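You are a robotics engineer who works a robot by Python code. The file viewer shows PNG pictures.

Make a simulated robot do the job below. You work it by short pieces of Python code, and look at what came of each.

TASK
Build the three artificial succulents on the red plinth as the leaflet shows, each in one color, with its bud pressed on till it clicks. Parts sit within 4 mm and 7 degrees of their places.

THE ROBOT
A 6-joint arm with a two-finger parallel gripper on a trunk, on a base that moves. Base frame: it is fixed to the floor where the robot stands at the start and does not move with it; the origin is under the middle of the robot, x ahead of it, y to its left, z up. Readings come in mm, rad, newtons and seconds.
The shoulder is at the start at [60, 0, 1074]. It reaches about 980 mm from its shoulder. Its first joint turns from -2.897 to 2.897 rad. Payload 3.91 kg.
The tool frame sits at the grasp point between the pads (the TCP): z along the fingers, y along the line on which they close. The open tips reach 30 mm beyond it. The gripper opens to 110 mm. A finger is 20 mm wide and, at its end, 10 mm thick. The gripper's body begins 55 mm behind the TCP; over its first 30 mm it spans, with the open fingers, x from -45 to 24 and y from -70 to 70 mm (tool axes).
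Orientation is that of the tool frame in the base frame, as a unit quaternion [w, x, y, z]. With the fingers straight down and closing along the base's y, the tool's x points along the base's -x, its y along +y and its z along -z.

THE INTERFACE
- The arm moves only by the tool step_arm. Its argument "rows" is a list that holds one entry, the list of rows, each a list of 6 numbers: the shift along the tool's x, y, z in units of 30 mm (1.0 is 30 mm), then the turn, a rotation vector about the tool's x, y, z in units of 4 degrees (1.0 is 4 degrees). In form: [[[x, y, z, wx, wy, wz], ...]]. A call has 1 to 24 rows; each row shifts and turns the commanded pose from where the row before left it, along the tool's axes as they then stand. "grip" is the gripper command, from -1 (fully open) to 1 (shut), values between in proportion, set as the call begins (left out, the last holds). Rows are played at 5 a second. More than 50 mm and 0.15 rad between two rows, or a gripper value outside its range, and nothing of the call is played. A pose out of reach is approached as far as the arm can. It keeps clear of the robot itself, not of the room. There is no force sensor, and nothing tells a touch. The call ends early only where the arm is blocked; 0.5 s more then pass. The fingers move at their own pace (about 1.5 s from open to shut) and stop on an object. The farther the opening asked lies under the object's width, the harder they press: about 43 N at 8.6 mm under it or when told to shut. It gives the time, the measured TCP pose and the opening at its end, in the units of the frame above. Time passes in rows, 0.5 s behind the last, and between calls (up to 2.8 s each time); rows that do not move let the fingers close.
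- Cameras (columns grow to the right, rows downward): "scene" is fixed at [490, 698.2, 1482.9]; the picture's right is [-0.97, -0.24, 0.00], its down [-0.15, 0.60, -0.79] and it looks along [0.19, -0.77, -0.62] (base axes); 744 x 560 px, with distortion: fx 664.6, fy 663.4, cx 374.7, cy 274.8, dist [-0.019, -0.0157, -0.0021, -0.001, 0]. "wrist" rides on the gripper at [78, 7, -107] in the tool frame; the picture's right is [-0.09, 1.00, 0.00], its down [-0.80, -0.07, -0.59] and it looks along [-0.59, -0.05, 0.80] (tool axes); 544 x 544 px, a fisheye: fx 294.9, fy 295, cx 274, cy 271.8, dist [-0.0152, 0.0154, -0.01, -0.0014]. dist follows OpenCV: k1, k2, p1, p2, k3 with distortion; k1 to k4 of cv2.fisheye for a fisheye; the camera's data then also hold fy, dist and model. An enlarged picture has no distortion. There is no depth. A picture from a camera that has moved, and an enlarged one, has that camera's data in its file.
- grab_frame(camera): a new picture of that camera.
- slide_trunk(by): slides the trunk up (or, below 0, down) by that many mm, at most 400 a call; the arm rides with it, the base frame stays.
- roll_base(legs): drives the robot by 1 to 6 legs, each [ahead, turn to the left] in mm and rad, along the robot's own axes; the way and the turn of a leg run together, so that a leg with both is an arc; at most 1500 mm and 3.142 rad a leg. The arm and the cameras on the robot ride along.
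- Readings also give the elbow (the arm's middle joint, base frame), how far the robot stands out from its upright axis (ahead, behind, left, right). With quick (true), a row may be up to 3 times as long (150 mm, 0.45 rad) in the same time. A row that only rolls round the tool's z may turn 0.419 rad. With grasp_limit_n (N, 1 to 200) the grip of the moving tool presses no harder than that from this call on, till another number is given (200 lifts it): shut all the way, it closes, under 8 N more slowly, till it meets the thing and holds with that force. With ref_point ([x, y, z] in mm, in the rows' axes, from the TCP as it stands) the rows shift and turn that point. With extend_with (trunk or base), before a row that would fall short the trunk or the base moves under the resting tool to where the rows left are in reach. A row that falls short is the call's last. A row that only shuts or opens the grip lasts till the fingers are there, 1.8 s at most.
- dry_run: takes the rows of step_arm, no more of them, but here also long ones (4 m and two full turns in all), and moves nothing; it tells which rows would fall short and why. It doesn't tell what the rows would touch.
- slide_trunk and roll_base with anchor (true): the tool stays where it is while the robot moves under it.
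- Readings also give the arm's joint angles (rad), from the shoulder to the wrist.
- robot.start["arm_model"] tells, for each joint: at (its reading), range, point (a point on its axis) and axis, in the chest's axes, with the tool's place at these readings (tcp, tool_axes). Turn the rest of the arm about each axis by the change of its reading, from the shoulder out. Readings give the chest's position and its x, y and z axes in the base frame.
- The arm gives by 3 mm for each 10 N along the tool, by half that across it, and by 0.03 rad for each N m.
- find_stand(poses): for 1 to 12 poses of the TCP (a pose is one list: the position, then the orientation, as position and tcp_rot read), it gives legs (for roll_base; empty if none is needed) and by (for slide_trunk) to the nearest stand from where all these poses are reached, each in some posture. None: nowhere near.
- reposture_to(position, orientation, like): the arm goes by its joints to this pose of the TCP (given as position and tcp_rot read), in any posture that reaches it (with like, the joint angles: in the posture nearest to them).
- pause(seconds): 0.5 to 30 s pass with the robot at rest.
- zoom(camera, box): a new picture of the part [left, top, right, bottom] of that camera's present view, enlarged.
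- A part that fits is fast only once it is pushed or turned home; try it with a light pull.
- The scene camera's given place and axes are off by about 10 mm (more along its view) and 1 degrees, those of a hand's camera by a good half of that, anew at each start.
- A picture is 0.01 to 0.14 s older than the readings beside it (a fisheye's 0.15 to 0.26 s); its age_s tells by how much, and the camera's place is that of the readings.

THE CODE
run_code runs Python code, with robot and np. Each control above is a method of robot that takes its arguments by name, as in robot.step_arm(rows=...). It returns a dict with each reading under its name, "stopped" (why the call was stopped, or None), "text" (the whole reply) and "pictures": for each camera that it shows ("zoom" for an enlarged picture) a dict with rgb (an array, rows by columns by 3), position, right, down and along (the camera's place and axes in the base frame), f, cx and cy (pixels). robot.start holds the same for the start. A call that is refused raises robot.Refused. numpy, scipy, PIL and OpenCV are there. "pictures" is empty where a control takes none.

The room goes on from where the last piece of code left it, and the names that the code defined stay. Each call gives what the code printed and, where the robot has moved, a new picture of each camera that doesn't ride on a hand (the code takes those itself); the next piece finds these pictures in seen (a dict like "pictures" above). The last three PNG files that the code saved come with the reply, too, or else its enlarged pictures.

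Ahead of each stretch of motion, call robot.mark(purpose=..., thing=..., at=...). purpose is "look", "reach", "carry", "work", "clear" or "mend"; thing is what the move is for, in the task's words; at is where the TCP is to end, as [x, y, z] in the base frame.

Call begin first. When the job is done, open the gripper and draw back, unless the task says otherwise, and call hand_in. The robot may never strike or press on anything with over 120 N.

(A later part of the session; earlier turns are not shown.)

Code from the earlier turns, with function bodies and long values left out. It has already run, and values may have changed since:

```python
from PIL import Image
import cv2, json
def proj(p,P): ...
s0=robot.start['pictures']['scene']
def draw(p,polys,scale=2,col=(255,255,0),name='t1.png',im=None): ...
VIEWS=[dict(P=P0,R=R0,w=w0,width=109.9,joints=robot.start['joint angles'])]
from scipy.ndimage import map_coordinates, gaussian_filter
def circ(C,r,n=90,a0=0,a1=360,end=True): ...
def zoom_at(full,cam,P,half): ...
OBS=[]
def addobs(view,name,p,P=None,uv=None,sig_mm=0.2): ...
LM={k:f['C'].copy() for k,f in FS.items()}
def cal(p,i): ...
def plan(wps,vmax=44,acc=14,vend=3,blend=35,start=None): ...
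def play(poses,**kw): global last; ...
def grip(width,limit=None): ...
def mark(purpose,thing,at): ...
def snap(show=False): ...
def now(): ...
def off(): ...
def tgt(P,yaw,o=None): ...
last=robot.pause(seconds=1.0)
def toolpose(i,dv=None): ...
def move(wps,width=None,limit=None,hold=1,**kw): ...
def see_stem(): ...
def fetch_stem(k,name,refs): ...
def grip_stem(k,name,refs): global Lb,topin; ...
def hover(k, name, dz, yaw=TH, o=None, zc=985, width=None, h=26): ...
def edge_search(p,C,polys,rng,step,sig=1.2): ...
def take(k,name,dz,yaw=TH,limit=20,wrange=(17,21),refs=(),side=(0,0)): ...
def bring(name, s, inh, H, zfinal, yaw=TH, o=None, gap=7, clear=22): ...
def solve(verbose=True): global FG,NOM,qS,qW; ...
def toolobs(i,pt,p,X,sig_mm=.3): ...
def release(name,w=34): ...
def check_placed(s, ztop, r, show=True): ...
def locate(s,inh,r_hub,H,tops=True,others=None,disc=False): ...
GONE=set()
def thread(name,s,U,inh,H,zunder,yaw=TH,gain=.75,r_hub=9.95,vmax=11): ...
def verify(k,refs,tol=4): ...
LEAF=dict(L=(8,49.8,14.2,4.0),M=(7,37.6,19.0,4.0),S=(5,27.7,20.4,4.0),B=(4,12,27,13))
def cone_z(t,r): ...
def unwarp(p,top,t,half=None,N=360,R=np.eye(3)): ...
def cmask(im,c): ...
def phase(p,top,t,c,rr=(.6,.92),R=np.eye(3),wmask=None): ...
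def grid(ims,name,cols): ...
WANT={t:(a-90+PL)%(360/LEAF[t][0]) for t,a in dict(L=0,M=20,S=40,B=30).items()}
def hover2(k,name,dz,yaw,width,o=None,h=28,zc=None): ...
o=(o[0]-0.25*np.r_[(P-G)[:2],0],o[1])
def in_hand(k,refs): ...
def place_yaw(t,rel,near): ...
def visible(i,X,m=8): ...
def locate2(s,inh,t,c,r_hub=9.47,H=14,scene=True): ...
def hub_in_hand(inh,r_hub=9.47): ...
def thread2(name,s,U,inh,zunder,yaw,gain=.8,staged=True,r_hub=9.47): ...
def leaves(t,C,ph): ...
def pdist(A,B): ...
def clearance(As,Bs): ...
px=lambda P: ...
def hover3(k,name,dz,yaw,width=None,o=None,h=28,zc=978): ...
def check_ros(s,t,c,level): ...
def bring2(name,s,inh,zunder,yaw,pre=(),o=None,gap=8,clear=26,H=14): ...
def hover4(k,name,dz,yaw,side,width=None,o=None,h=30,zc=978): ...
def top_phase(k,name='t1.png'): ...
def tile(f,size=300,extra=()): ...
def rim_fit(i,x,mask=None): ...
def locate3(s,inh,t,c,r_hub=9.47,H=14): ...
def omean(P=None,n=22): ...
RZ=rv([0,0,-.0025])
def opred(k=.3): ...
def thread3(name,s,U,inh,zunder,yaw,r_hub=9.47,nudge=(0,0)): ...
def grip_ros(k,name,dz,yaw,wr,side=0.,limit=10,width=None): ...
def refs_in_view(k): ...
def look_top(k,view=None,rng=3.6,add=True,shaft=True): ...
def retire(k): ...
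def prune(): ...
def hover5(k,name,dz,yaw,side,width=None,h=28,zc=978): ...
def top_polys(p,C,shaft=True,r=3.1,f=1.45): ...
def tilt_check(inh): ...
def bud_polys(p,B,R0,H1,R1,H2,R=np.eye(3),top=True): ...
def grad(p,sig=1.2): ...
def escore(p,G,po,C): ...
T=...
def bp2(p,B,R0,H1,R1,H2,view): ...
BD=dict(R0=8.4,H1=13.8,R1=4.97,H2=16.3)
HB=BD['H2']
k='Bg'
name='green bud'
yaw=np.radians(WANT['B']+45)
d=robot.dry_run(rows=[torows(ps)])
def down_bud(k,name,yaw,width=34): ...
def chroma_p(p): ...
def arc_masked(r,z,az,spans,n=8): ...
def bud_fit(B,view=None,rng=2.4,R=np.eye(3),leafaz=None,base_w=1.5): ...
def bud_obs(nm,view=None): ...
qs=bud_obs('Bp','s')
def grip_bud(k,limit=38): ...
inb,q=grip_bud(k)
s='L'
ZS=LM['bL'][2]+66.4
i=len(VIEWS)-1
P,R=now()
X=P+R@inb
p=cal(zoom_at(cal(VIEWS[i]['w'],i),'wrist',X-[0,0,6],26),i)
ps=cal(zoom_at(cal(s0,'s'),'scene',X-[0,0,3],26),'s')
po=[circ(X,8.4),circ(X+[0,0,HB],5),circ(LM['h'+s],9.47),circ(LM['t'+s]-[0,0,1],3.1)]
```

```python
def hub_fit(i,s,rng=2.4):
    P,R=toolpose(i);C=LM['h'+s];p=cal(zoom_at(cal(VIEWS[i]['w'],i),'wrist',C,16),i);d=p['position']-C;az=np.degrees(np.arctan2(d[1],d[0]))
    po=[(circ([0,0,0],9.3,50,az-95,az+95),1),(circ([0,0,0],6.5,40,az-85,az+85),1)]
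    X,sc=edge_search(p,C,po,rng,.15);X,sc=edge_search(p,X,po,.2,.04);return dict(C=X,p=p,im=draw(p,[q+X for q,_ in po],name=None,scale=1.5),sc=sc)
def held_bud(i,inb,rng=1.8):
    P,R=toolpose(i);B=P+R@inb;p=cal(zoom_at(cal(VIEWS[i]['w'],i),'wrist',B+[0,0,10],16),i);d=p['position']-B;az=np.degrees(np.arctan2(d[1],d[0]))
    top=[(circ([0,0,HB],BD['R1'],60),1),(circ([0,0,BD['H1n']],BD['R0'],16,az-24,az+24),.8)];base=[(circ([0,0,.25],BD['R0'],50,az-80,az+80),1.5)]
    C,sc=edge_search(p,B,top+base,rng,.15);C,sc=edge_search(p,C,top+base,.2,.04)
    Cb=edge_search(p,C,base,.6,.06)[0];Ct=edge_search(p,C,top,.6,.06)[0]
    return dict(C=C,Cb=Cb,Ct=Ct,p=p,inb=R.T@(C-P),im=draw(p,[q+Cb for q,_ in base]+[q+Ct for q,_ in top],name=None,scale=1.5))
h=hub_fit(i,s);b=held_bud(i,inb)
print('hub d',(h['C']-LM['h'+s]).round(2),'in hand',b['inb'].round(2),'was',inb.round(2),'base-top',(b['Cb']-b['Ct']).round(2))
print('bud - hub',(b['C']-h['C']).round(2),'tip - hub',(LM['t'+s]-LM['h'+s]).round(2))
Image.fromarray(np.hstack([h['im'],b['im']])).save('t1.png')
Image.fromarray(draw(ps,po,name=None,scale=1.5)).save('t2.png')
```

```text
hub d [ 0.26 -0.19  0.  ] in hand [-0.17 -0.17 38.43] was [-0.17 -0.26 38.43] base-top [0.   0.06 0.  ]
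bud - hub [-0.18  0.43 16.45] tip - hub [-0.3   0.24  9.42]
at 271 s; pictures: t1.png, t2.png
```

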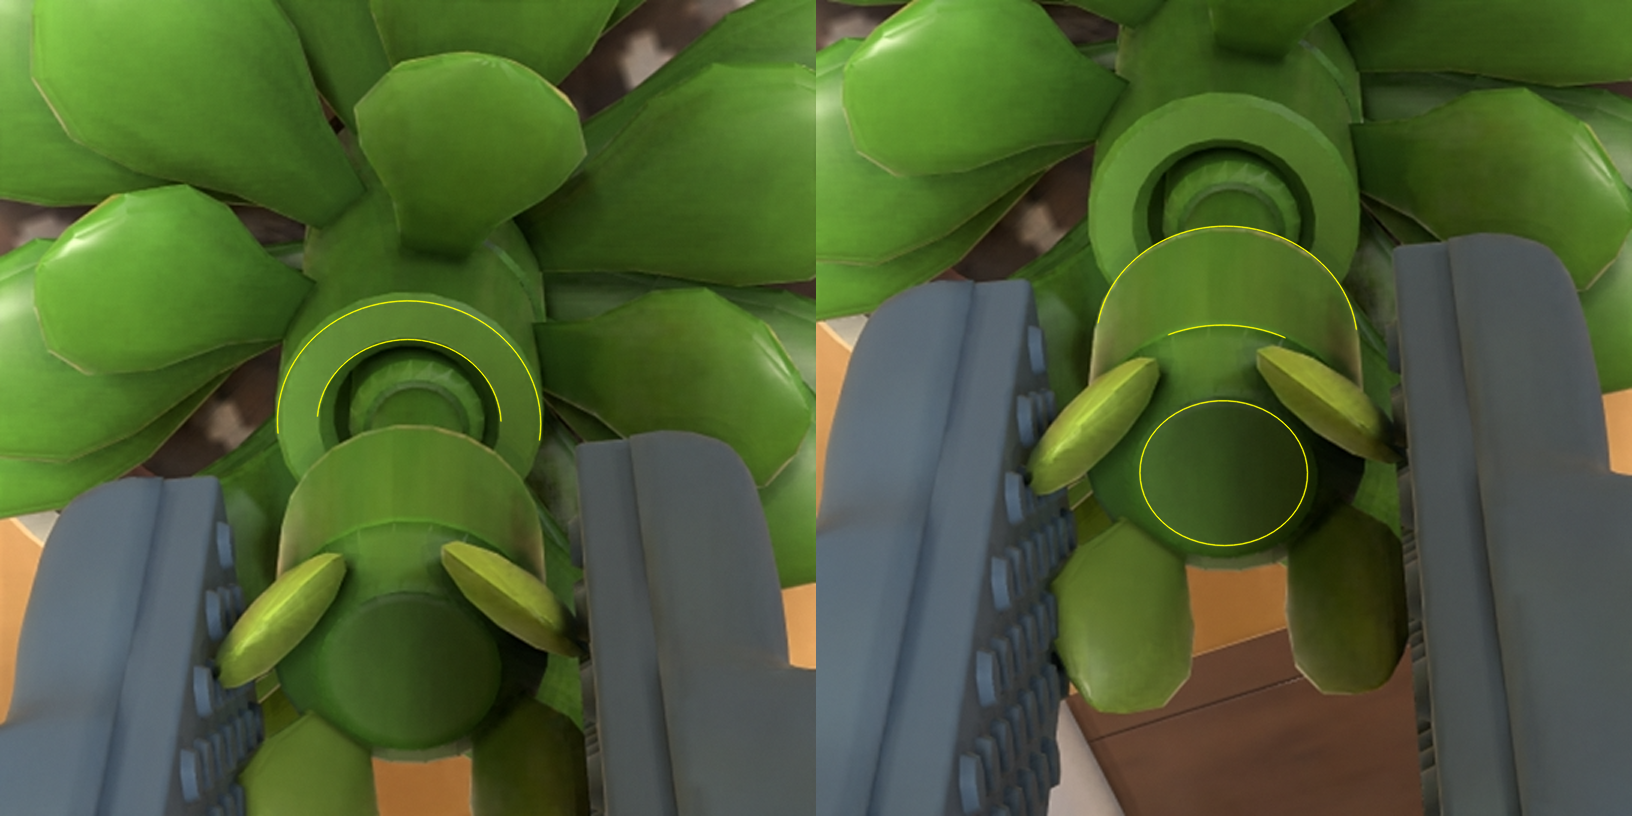

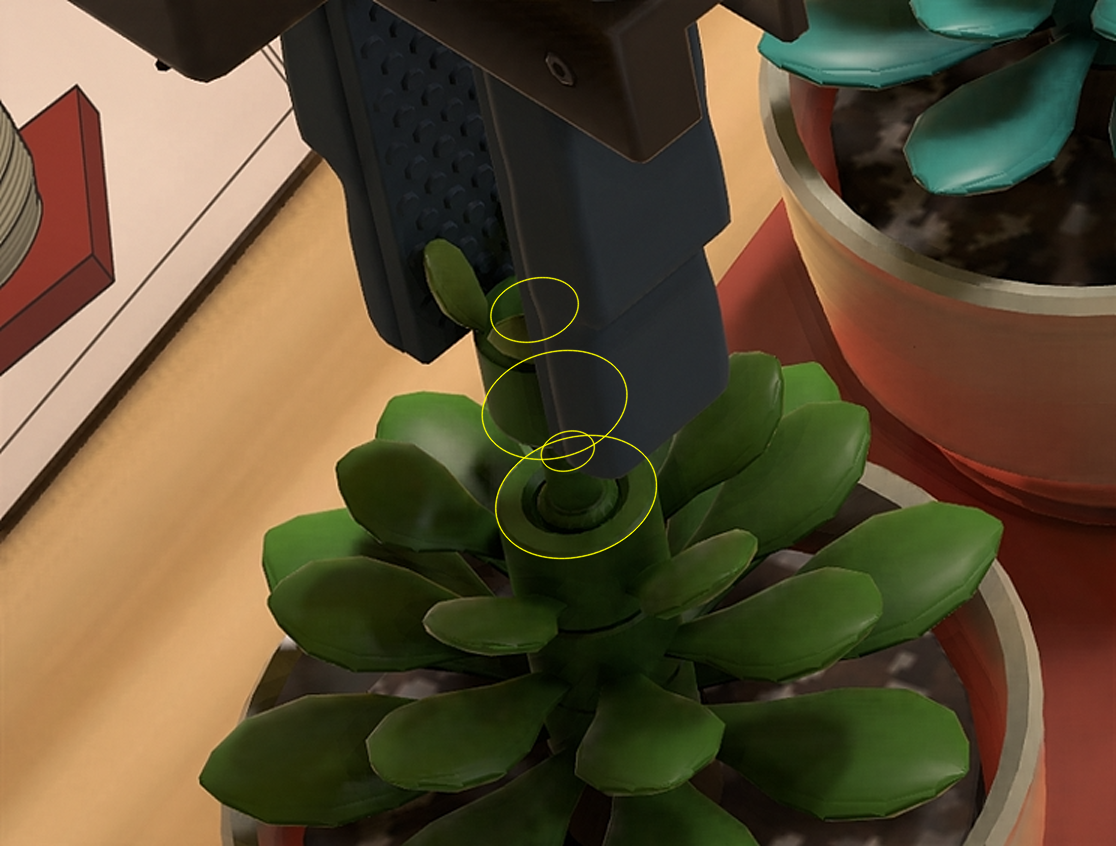

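```python
addobs(i,'h'+s,h['p'],h['C']);solve(False);P,R=now();inb=b['inb']
def bud_state(s,inb,save='t1.png',scene=True):
    snap();i=len(VIEWS)-1;b=held_bud(i,inb);P,R=now();X=b['C']
    print('in hand',b['inb'].round(2),'change',(b['inb']-inb).round(2),'base-top',(b['Cb']-b['Ct'])[:2].round(2),'base z',round(X[2],2),'xy-tip',(X-LM['t'+s])[:2].round(2),'off',off()[0].round(2),'w',last['width'])
    p=cal(zoom_at(cal(VIEWS[i]['w'],i),'wrist',X+[0,0,2],22),i);ps=cal(zoom_at(cal(s0,'s'),'scene',X-[0,0,10],42),'s')
    Image.fromarray(np.hstack([draw(p,[],name=None,scale=1.4)[:761],draw(ps,[],name=None,scale=1.4)[:761,140:-140]])).save(save);return b,p,ps
o=opred(.4);print(o[0],off()[0])
d=(LM['t'+s]-(P+R@inb))[:2];T=np.array([P[0]+d[0],P[1]+d[1],LM['t'+s][2]+inb[2]])
mark('carry',name,[T[0],T[1],ZS+inb[2]])
play(plan([tgt(T+[0,0,2],yaw,o)+(1.5,),tgt(T-[0,0,4.5],yaw,o)],vmax=4,acc=3,vend=2))
b1,p1,ps1=bud_state(s,inb)
```

```text
Traceback (most recent call last):
  File "code119", line 1, in <module>
    addobs(i,'h'+s,h['p'],h['C']);solve(False);P,R=now();inb=b['inb']
                                  ~~~~~^^^^^^^
  File "code56", line 29, in solve
    res=least_squares(f,x0,loss='soft_l1',f_scale=2,x_scale='jac',max_nfev=25);x=res.x
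  File "code56", line 28, in f
    return np.concatenate([(e/S[:,None]).ravel(),ex,fingres(x[:6],*x[12:15])/1.5,x[:3]/5,x[3:6]/.01,x[6:9]/12,x[9:12]/.017,[(x[12]-55.3)/.5,(x[13]-9.8)/.4,(x[14]-30)/.3],(dv[:,:3]/SV[0]).ravel(),(dv[:,3:]/SV[1]).ravel(),(z-x0[ig:])/30,[(z[a]-z[b]-d)/s for a,b,d,s in zt]])
                                                    ~~~~~~~^^^^^^^^^^^^^^^^^
  File "code15", line 14, in fingres
    for p,sg,c1,c2,e1,e2 in ((fl,-1,h(843,195),h(931,427),h(350,975),h(670,953)),(fr,1,h(144,216),h(112,462),h(625,945),h(380,962))):
                                    ~^^^^^^^^^
TypeError: 'dict' object is not callable
at 271 s; pictures: none, as the robot has not moved
```

```python
import linecache,types,dis,builtins
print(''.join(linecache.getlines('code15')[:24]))
fn={n:v for n,v in globals().items() if isinstance(v,types.FunctionType) and v.__globals__ is globals()}
def gl(c):
    s_={i_.argval for i_ in dis.get_instructions(c) if i_.opname=='LOAD_GLOBAL'}
    for k_ in c.co_consts:
        if isinstance(k_,types.CodeType): s_|=gl(k_)
    return s_
for n,v in fn.items():
    g_=[a for a in gl(v.__code__) if len(a)<=2 and a not in('np','LM','rv','RZ','s0','zs','qW','qS','DV','ZT','SV','FG','HB','BD','DZ')]
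    if g_:print(n,g_)
```

```text
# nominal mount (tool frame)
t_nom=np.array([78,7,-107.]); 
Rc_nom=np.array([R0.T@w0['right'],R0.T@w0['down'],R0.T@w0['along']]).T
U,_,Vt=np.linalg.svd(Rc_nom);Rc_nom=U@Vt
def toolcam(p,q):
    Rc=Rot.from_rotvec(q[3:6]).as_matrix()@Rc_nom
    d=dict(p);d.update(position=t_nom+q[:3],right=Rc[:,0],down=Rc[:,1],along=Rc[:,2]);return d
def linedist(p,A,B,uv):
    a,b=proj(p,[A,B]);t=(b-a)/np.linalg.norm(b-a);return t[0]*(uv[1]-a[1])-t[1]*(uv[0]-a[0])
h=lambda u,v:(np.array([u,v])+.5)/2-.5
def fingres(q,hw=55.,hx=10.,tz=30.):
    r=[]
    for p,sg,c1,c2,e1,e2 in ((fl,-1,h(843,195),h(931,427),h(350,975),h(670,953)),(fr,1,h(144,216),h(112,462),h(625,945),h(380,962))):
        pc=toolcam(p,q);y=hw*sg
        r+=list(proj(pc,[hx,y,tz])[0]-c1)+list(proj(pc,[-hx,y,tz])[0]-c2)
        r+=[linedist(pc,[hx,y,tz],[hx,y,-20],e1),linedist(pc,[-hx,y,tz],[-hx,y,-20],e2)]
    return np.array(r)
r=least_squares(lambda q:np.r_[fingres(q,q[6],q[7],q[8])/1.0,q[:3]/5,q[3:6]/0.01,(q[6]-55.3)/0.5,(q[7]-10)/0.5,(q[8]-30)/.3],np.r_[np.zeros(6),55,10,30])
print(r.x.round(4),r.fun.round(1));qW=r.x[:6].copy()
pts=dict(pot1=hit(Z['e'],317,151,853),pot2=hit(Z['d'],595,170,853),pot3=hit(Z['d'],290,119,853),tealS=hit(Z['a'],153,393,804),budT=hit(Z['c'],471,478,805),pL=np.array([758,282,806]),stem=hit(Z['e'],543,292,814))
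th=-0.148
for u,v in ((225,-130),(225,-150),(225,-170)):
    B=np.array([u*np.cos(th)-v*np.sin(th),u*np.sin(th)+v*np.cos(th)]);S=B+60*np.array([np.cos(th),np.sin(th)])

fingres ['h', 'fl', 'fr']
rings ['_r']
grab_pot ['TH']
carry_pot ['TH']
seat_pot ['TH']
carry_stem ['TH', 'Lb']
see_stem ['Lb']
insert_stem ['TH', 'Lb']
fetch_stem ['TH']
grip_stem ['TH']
at 271 s; pictures: none, as the robot has not moved
```

```python
hubf=h;h=lambda u,v:(np.array([u,v])+.5)/2-.5
solve(False);P,R=now();inb=b['inb']
def bud_state(s,inb,save='t1.png',scene=True):
    snap();i=len(VIEWS)-1;b=held_bud(i,inb);P,R=now();X=b['C']
    print('in hand',b['inb'].round(2),'change',(b['inb']-inb).round(2),'base-top',(b['Cb']-b['Ct'])[:2].round(2),'base z',round(X[2],2),'xy-tip',(X-LM['t'+s])[:2].round(2),'off',off()[0].round(2),'w',last['width'])
    p=cal(zoom_at(cal(VIEWS[i]['w'],i),'wrist',X+[0,0,2],22),i);ps=cal(zoom_at(cal(s0,'s'),'scene',X-[0,0,10],42),'s')
    Image.fromarray(np.hstack([draw(p,[],name=None,scale=1.4)[:761],draw(ps,[],name=None,scale=1.4)[:761,140:-140]])).save(save);return b,p,ps
o=opred(.4);print(o[0],off()[0])
d=(LM['t'+s]-(P+R@inb))[:2];print(d);assert np.linalg.norm(d)<1.5
T=np.array([P[0]+d[0],P[1]+d[1],LM['t'+s][2]+inb[2]])
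mark('carry',name,[T[0],T[1],ZS+inb[2]])
play(plan([tgt(T+[0,0,2],yaw,o)+(1.5,),tgt(T-[0,0,4.5],yaw,o)],vmax=4,acc=3,vend=2))
b1,p1,ps1=bud_state(s,inb)
```

```text
[ 2.95291983 -0.69672682  3.46548923] [ 3.0961284  -0.7287408   3.17382025]
[-0.17236615 -0.10387099]
t 272.0 rows 4 cmd [759.1 275.5 963.3] err [2.3 0.1 3.4] [ 3. -1. -4.] w 20.2 stop None
view 91 mount [  77.6    7.  -107. ] pic-cmd [ 2.25 -0.11  3.7 ] [ 2.8 -0.  -2. ]
in hand [-0.21 -0.16 38.43] change [-0.04  0.02  0.  ] base-top [-0.24 -0.6 ] base z 928.52 xy-tip [-0.68  0.61] off [ 2.25 -0.11  3.7 ] w 20.2
at 272 s; pictures: scene, t1.png
```

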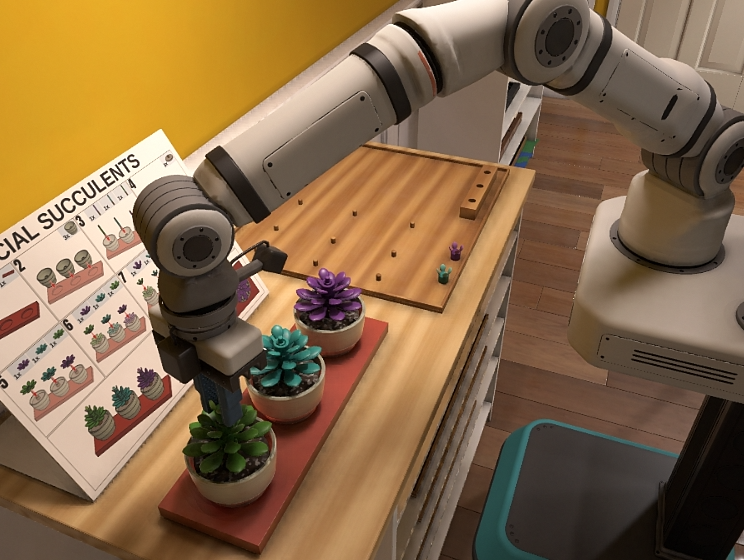

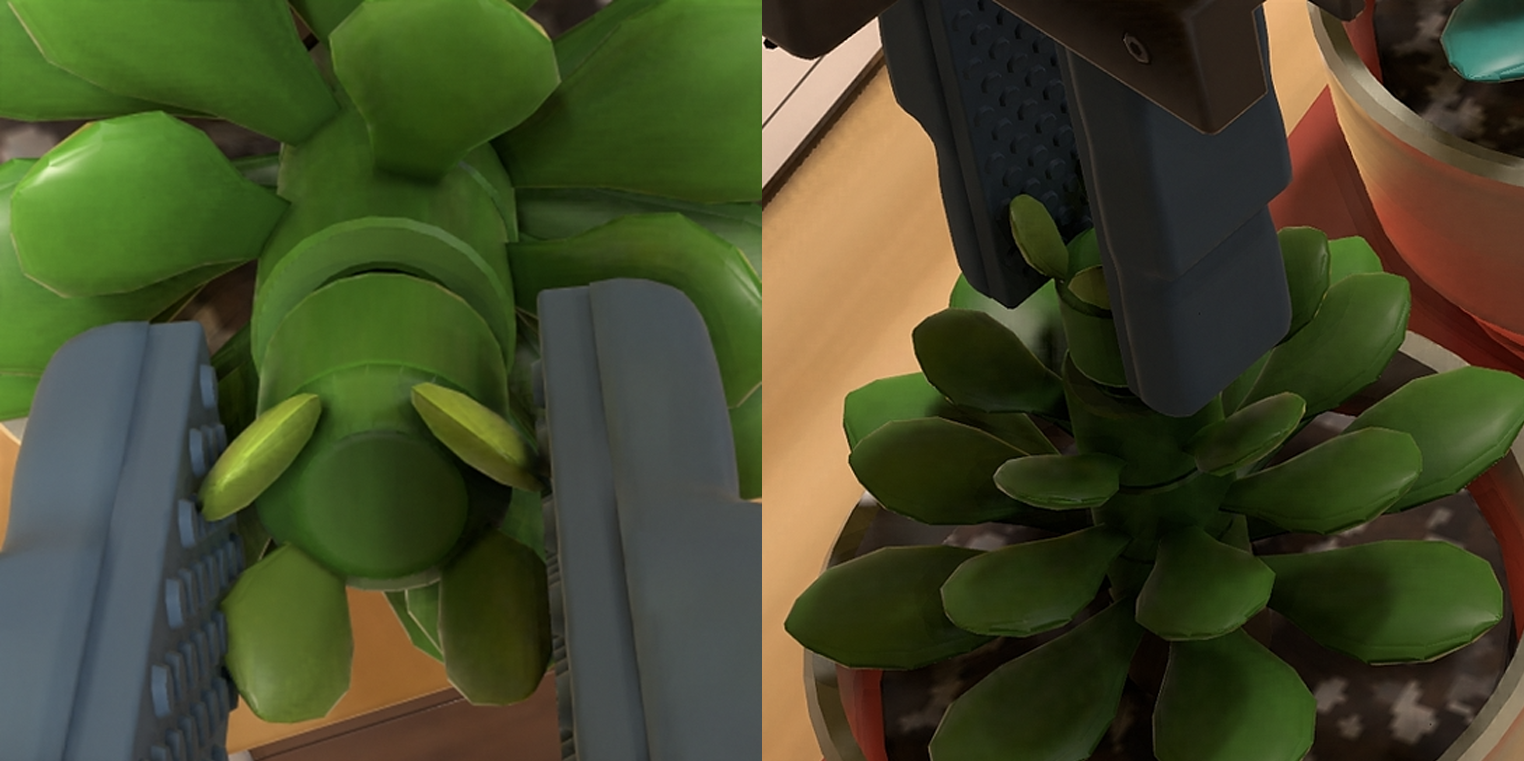

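```python
AX=(LM['p'+s]+LM['b'+s])[:2]/2;print(AX)
P,R=now();o=opred(.5);Tp=np.r_[AX-(R@inb)[:2],ZS+inb[2]]
mark('work',name,Tp)
move([tgt(Tp+[0,0,1.5],yaw,o)+(1,),tgt(Tp-[0,0,6.5],yaw,o)],vmax=3,acc=2,vend=1.5,hold=1)
b2,p2,ps2=bud_state(s,inb)
```

```text
[761.80464849 274.47647723]
t 273.2 rows 6 cmd [759.1 274.6 951.9] err [ 4.  -0.8  9.4] [ 6. -6. -2.] w 20.2 stop None
view 92 mount [  77.9    8.2 -106.8] pic-cmd [ 3.35 -0.84  9.56] [ 7.8 -3.8 -1.3]
in hand [-0.38 -0.08 38.43] change [-0.21  0.09  0.  ] base-top [ 0.06 -0.72] base z 923.06 xy-tip [ 0.49 -0.63] off [ 3.35 -0.84  9.56] w 20.2
at 273 s; pictures: scene, t1.png
```

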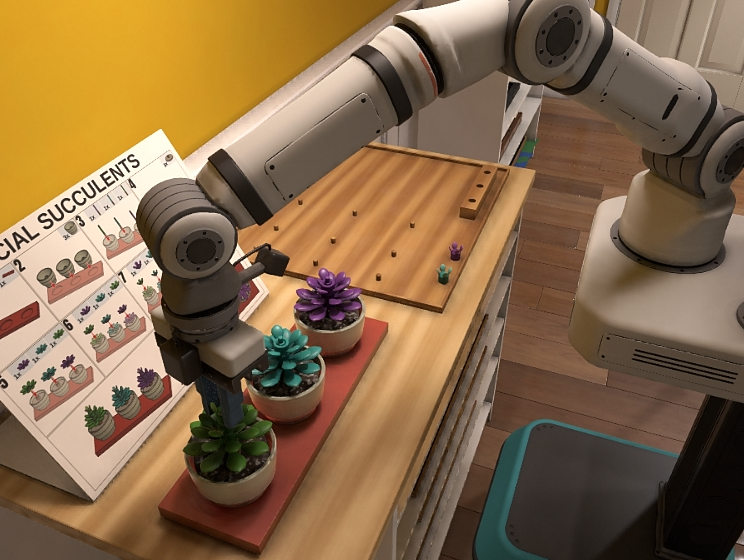

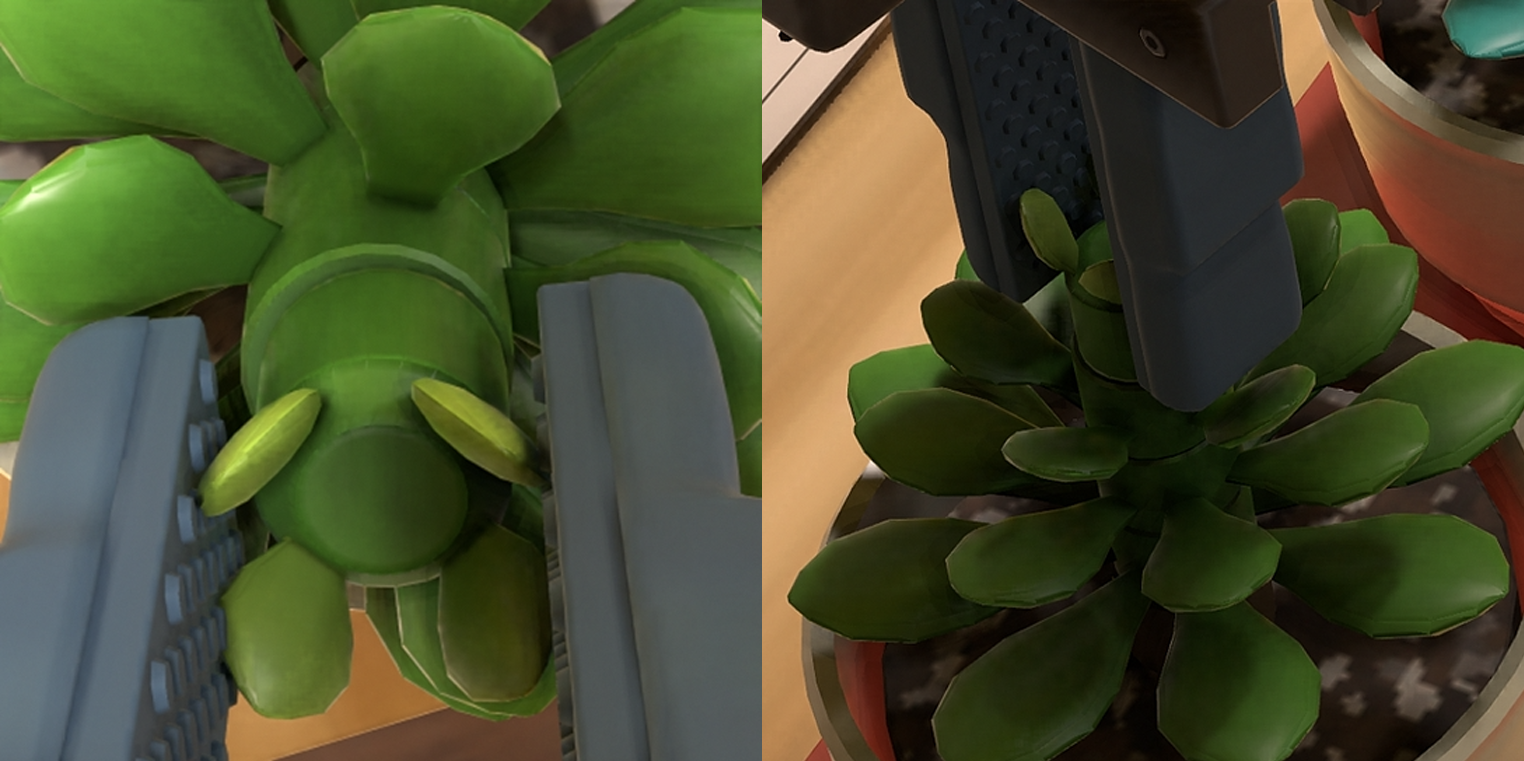

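```python
mark('work',name,Tp+[0,0,6.5])
move([tgt(Tp+[0,0,6.5],yaw,o)],vmax=5,acc=4,vend=2,hold=1)
b3,p3,ps3=bud_state(s,inb)
X=b3['C'];ps=cal(zoom_at(cal(s0,'s'),'scene',X-[0,0,3],14),'s')
im=cv2.resize(ps['rgb'],None,fx=2,fy=2,interpolation=cv2.INTER_CUBIC);im=(255*np.clip(im/255.*1.8,0,1)**.7).astype(np.uint8);Image.fromarray(im).save('t2.png')
```

```text
t 274.5 rows 5 cmd [759.1 274.6 964.9] err [ 2.7 -1.1  2.3] [ 2.  1. -4.] w 20.2 stop None
view 93 mount [  75.8    8.1 -107.1] pic-cmd [ 2.64 -0.28  2.56] [ 1.6  0.5 -2. ]
in hand [-0.21 -0.16 38.43] change [-0.04  0.02  0.  ] base-top [-0.24 -0.6 ] base z 929.07 xy-tip [-0.38 -0.5 ] off [ 2.64 -0.28  2.56] w 20.2
at 274 s; pictures: scene, t1.png, t2.png
```

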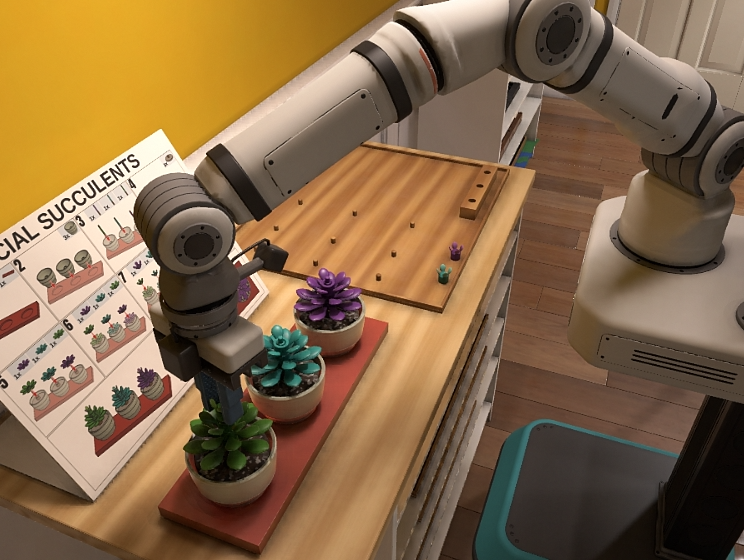

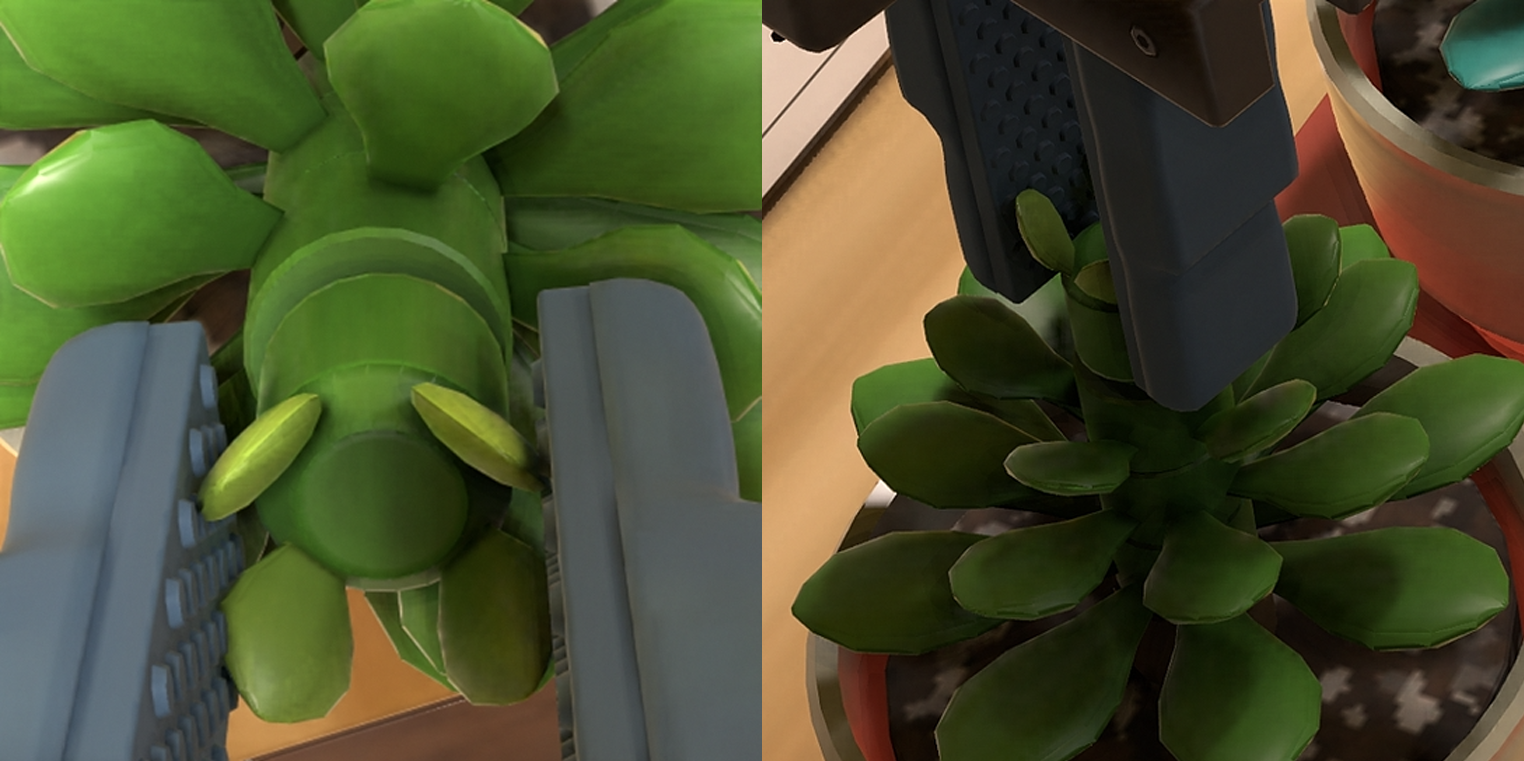

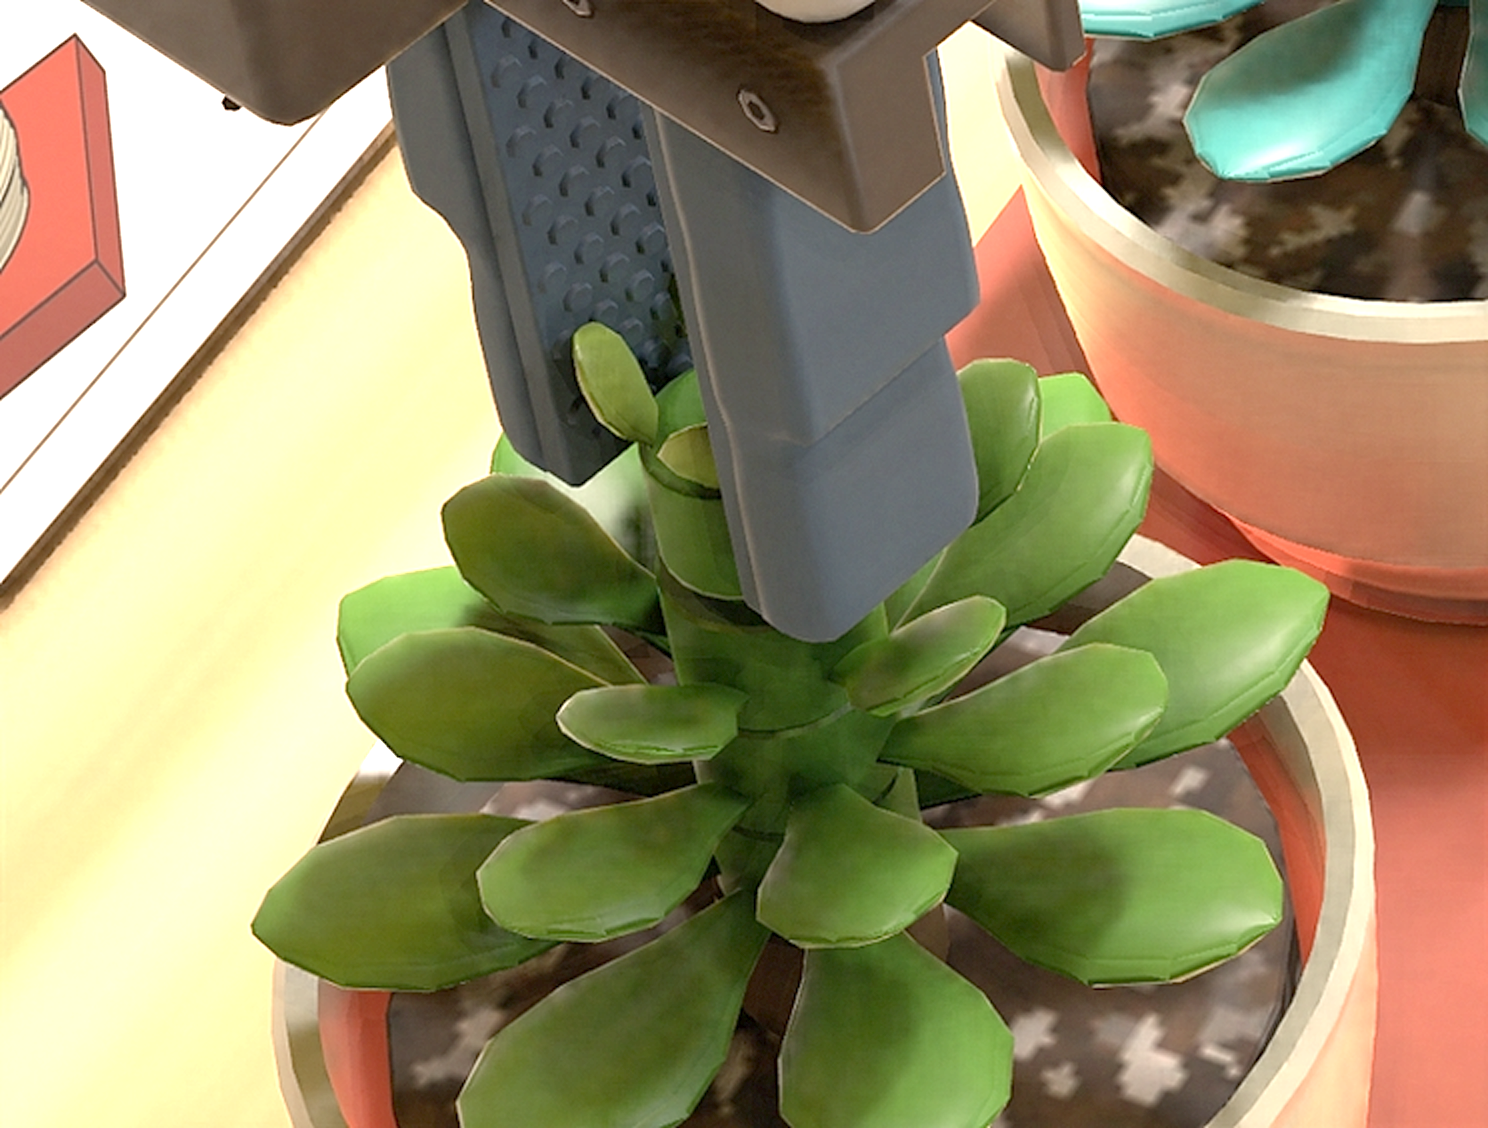

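```python
def regrid(p,C,half=(34,46),ppm=9):
    a=C-p['position'];L=np.linalg.norm(a);a/=L;r_=np.cross(a,[0,0,1.]);r_/=np.linalg.norm(r_);d_=np.cross(a,r_)
    U,V_=np.meshgrid(np.arange(-half[0],half[0],1/ppm),np.arange(-half[1],half[1],1/ppm));Q=C+U[...,None]*r_+V_[...,None]*d_
    uv=proj(p,Q.reshape(-1,3)).astype(np.float32).reshape(U.shape+(2,));im=cv2.remap(p['rgb'],uv[...,0],uv[...,1],cv2.INTER_CUBIC)
    return (255*np.clip(im/255.*1.5,0,1)**.7).astype(np.uint8)
C=np.r_[AX,915];ims=[regrid(cal(q_,'s'),C) for q_ in(ps1,ps2,ps3)];im=np.hstack(ims).copy()
for y in range(0,im.shape[0],90):im[y,::4]=255
Image.fromarray(im).save('t1.png')
```

```text
at 274 s; pictures: t1.png
```

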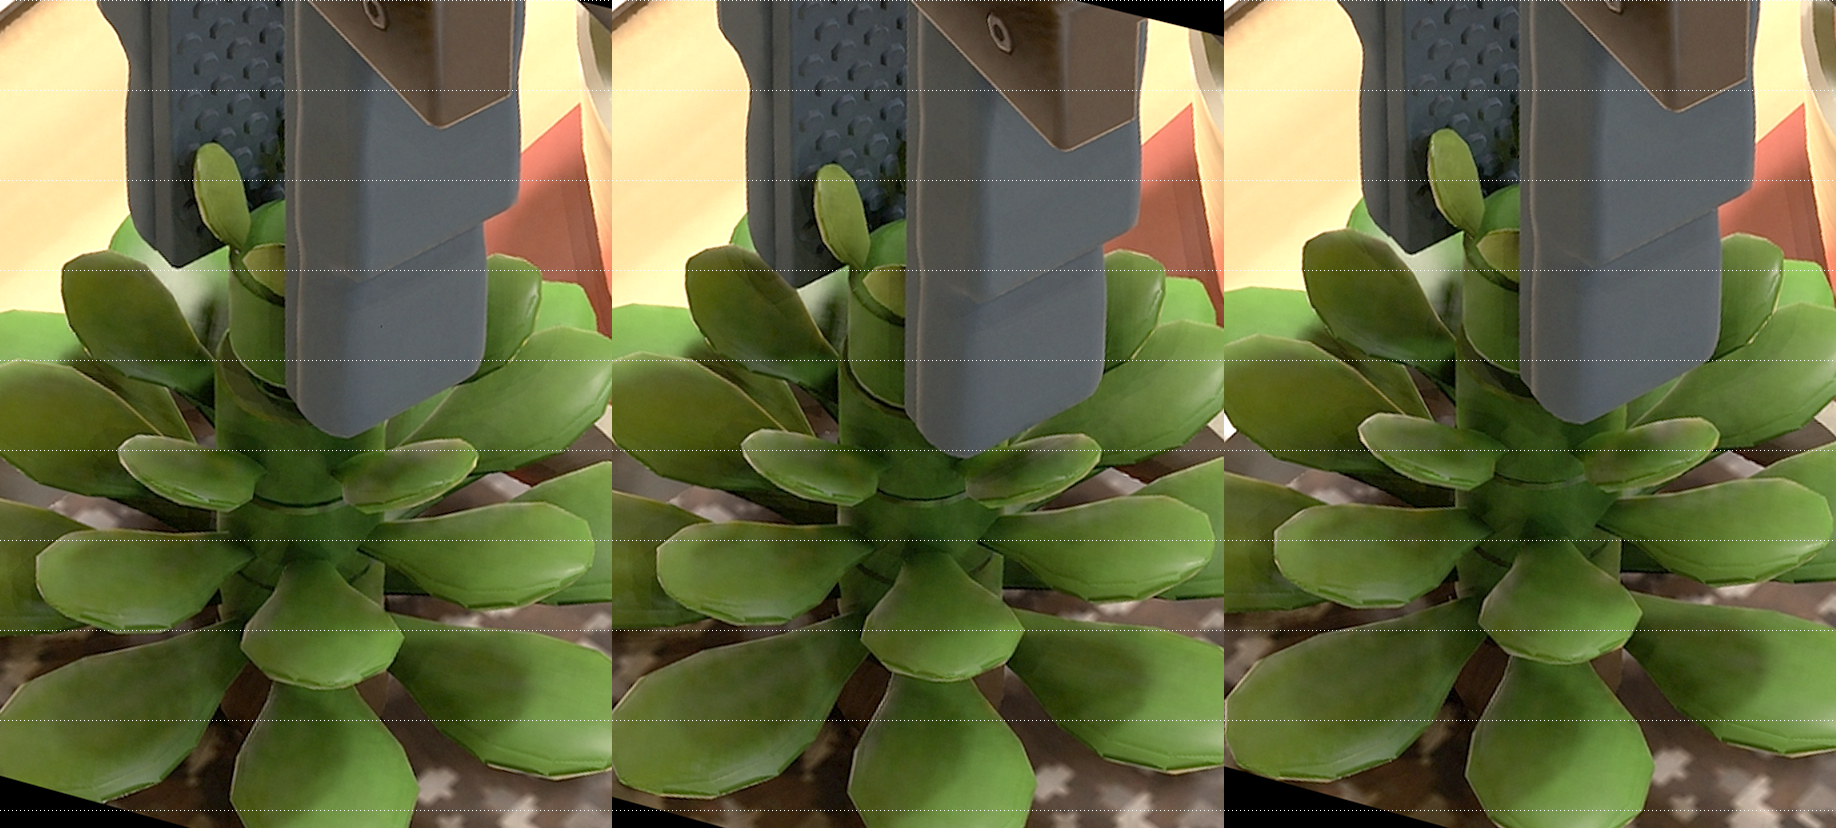

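```python
mark('work',name,Tp)
move([tgt(Tp-[0,0,1.6],yaw,o)],vmax=4,acc=3,vend=1.5,hold=0)
b4,p4,ps4=bud_state(s,inb)
C=np.r_[AX,900];ims=[regrid(cal(q_,'s'),C,half=(50,50),ppm=6) for q_ in(ps1,ps3,ps4)];im=np.hstack(ims).copy()
for y in range(0,im.shape[0],60):im[y,::4]=255
Image.fromarray(im).save('t2.png')
```

```text
t 275.2 rows 3 cmd [759.1 274.6 956.8] err [ 2.5 -1.6  4.5] [ 3.  2. -4.] w 20.2 stop None
view 94 mount [  77.2    7.4 -106.9] pic-cmd [ 2.53 -1.5   4.74] [ 4.5  1.7 -3.5]
in hand [-0.21 -0.16 38.43] change [-0.04  0.02  0.  ] base-top [-0.24 -0.6 ] base z 923.14 xy-tip [-0.53 -1.61] off [ 2.53 -1.5   4.74] w 20.2
at 275 s; pictures: scene, t1.png, t2.png
```

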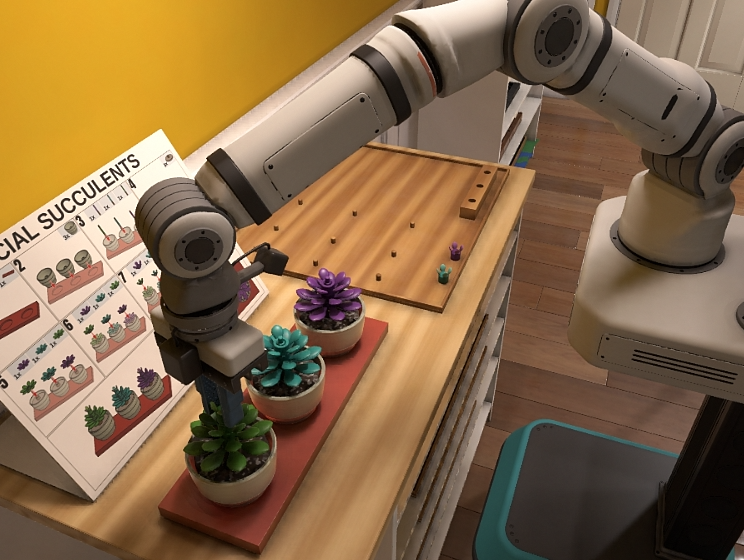

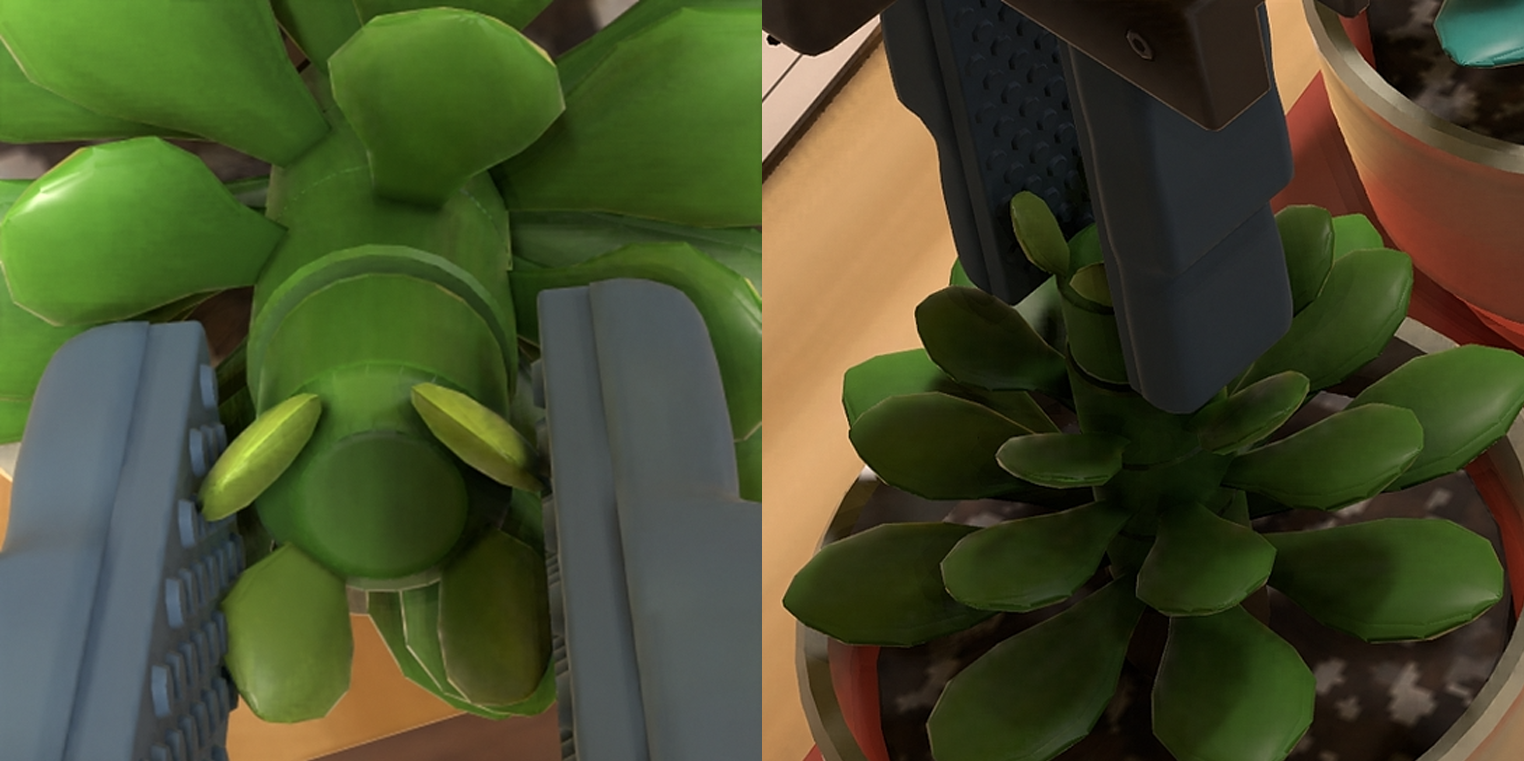

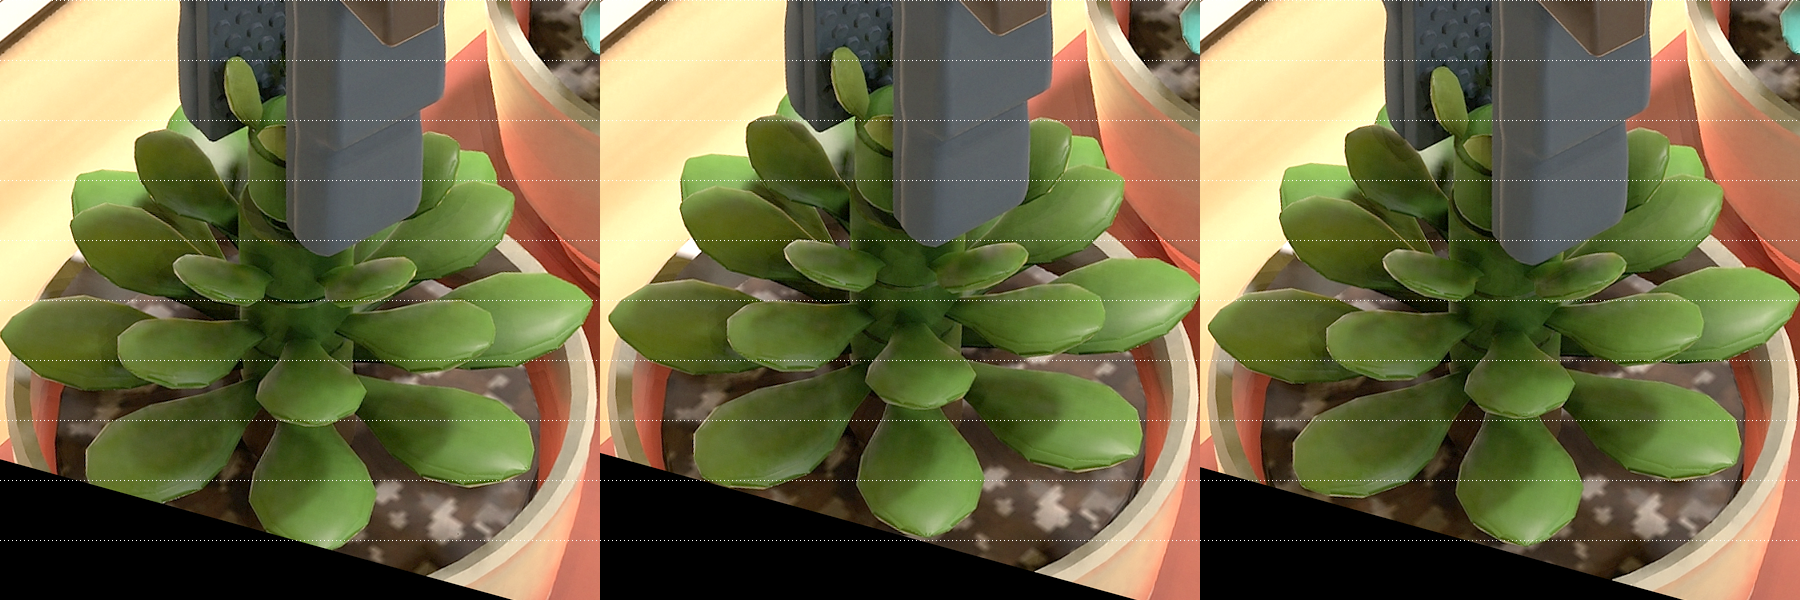

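```python
i=len(VIEWS)-1;P,R=now();az=np.degrees(np.arctan2(R[1,0],R[0,0]))
def rim_scene(s):
    C=LM['r'+s];p=cal(zoom_at(cal(s0,'s'),'scene',C,56),'s');d=p['position']-C;a0=np.degrees(np.arctan2(d[1],d[0]))
    po=[(circ([0,0,0],46,90,a0-85,a0+85),1)];X,sc=edge_search(p,C,po,3,.2);X,sc=edge_search(p,X,po,.3,.05)
    return X,p,draw(p,[circ(X,46)],name=None,scale=1.2)
def pocket_scene(s):
    C=LM['p'+s];p=cal(zoom_at(cal(s0,'s'),'scene',C+[0,0,10],52),'s')
    return p,draw(p,[circ(C,37.5)],name=None,scale=1.2)
X,p,im1=rim_scene(s);print('rim scene',X.round(2),'was',LM['r'+s].round(2),'pocket',LM['p'+s].round(2))
p2_,im2=pocket_scene(s)
fr_=rim_fit(i,s,lambda a,E:np.abs((a-az+180)%360-180)<75);print('rim wrist',fr_['C'].round(2),'bud wrist',b4['C'].round(2))
Image.fromarray(np.hstack([im1,im2])).save('t1.png')
print([(o_[0],o_[1]) for o_ in OBS if o_[1] in('pL','pM','pR','bL','rL')])
```

```text
rim scene [761.97 273.41 877.47] was [762.17 273.36 877.47] pocket [761.6  274.88 819.69]
rL d [-0.48  0.29] inl 0.27
rim wrist [761.69 273.65 877.47] bud wrist [761.75 273.43 923.14]
[('s', 'pL'), ('s', 'pM'), ('s', 'pR'), (0, 'pL'), (0, 'pM'), (5, 'pM'), (5, 'pR'), (6, 'pM'), (6, 'pR'), (11, 'pR'), (11, 'bL'), ('s', 'bL'), (19, 'bL'), (23, 'bL'), (24, 'bL'), ('s', 'rL'), (36, 'rL'), (37, 'rL'), (44, 'rL'), (59, 'rL'), (74, 'rL')]
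at 275 s; pictures: t1.png
```

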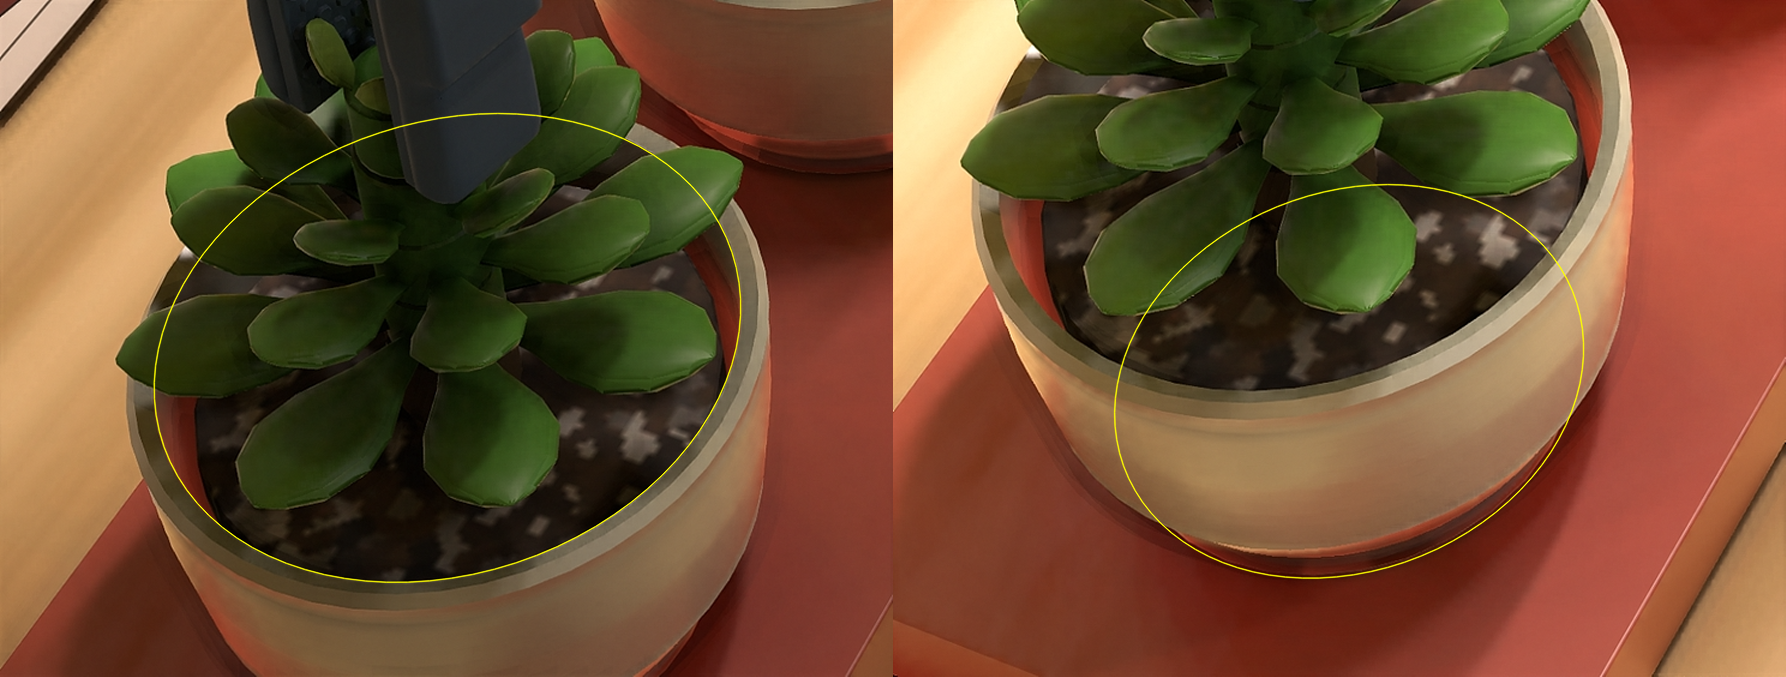

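```python
def leaf_overlay(view,s,Cxy,scale=2,half=58,bud=True,errs=(0,-7,7)):
    i=view;full=s0 if i=='s' else VIEWS[i]['w'];zb=LM['bL'][2]
    p=cal(zoom_at(cal(full,i),'scene' if i=='s' else 'wrist',np.r_[Cxy,zb+55],half),i);im=cv2.resize(p['rgb'],None,fx=scale,fy=scale,interpolation=cv2.INTER_CUBIC)
    for t,z0,col in (('L',24,(255,255,0)),('M',38,(255,255,255)),('S',52,(255,90,90)),('B',66,(0,255,255)))[:4 if bud else 3]:
        n,rt,zt=LEAF[t][:3]
        for j in range(n):
            a=WANT[t]+j*360/n;Q=circ(np.r_[Cxy,zb+z0+zt],rt,15,a-7,a+7);draw(p,[Q],scale=scale,col=col,name=None,im=im)
            u=(proj(p,Q[7])[0]+.5)*scale-.5;cv2.circle(im,(int(round(u[0])),int(round(u[1]))),3,col,-1)
    return im
Image.fromarray(leaf_overlay(len(VIEWS)-1,'L',b4['C'][:2])).save('t1.png')
```

```text
at 275 s; pictures: t1.png
```

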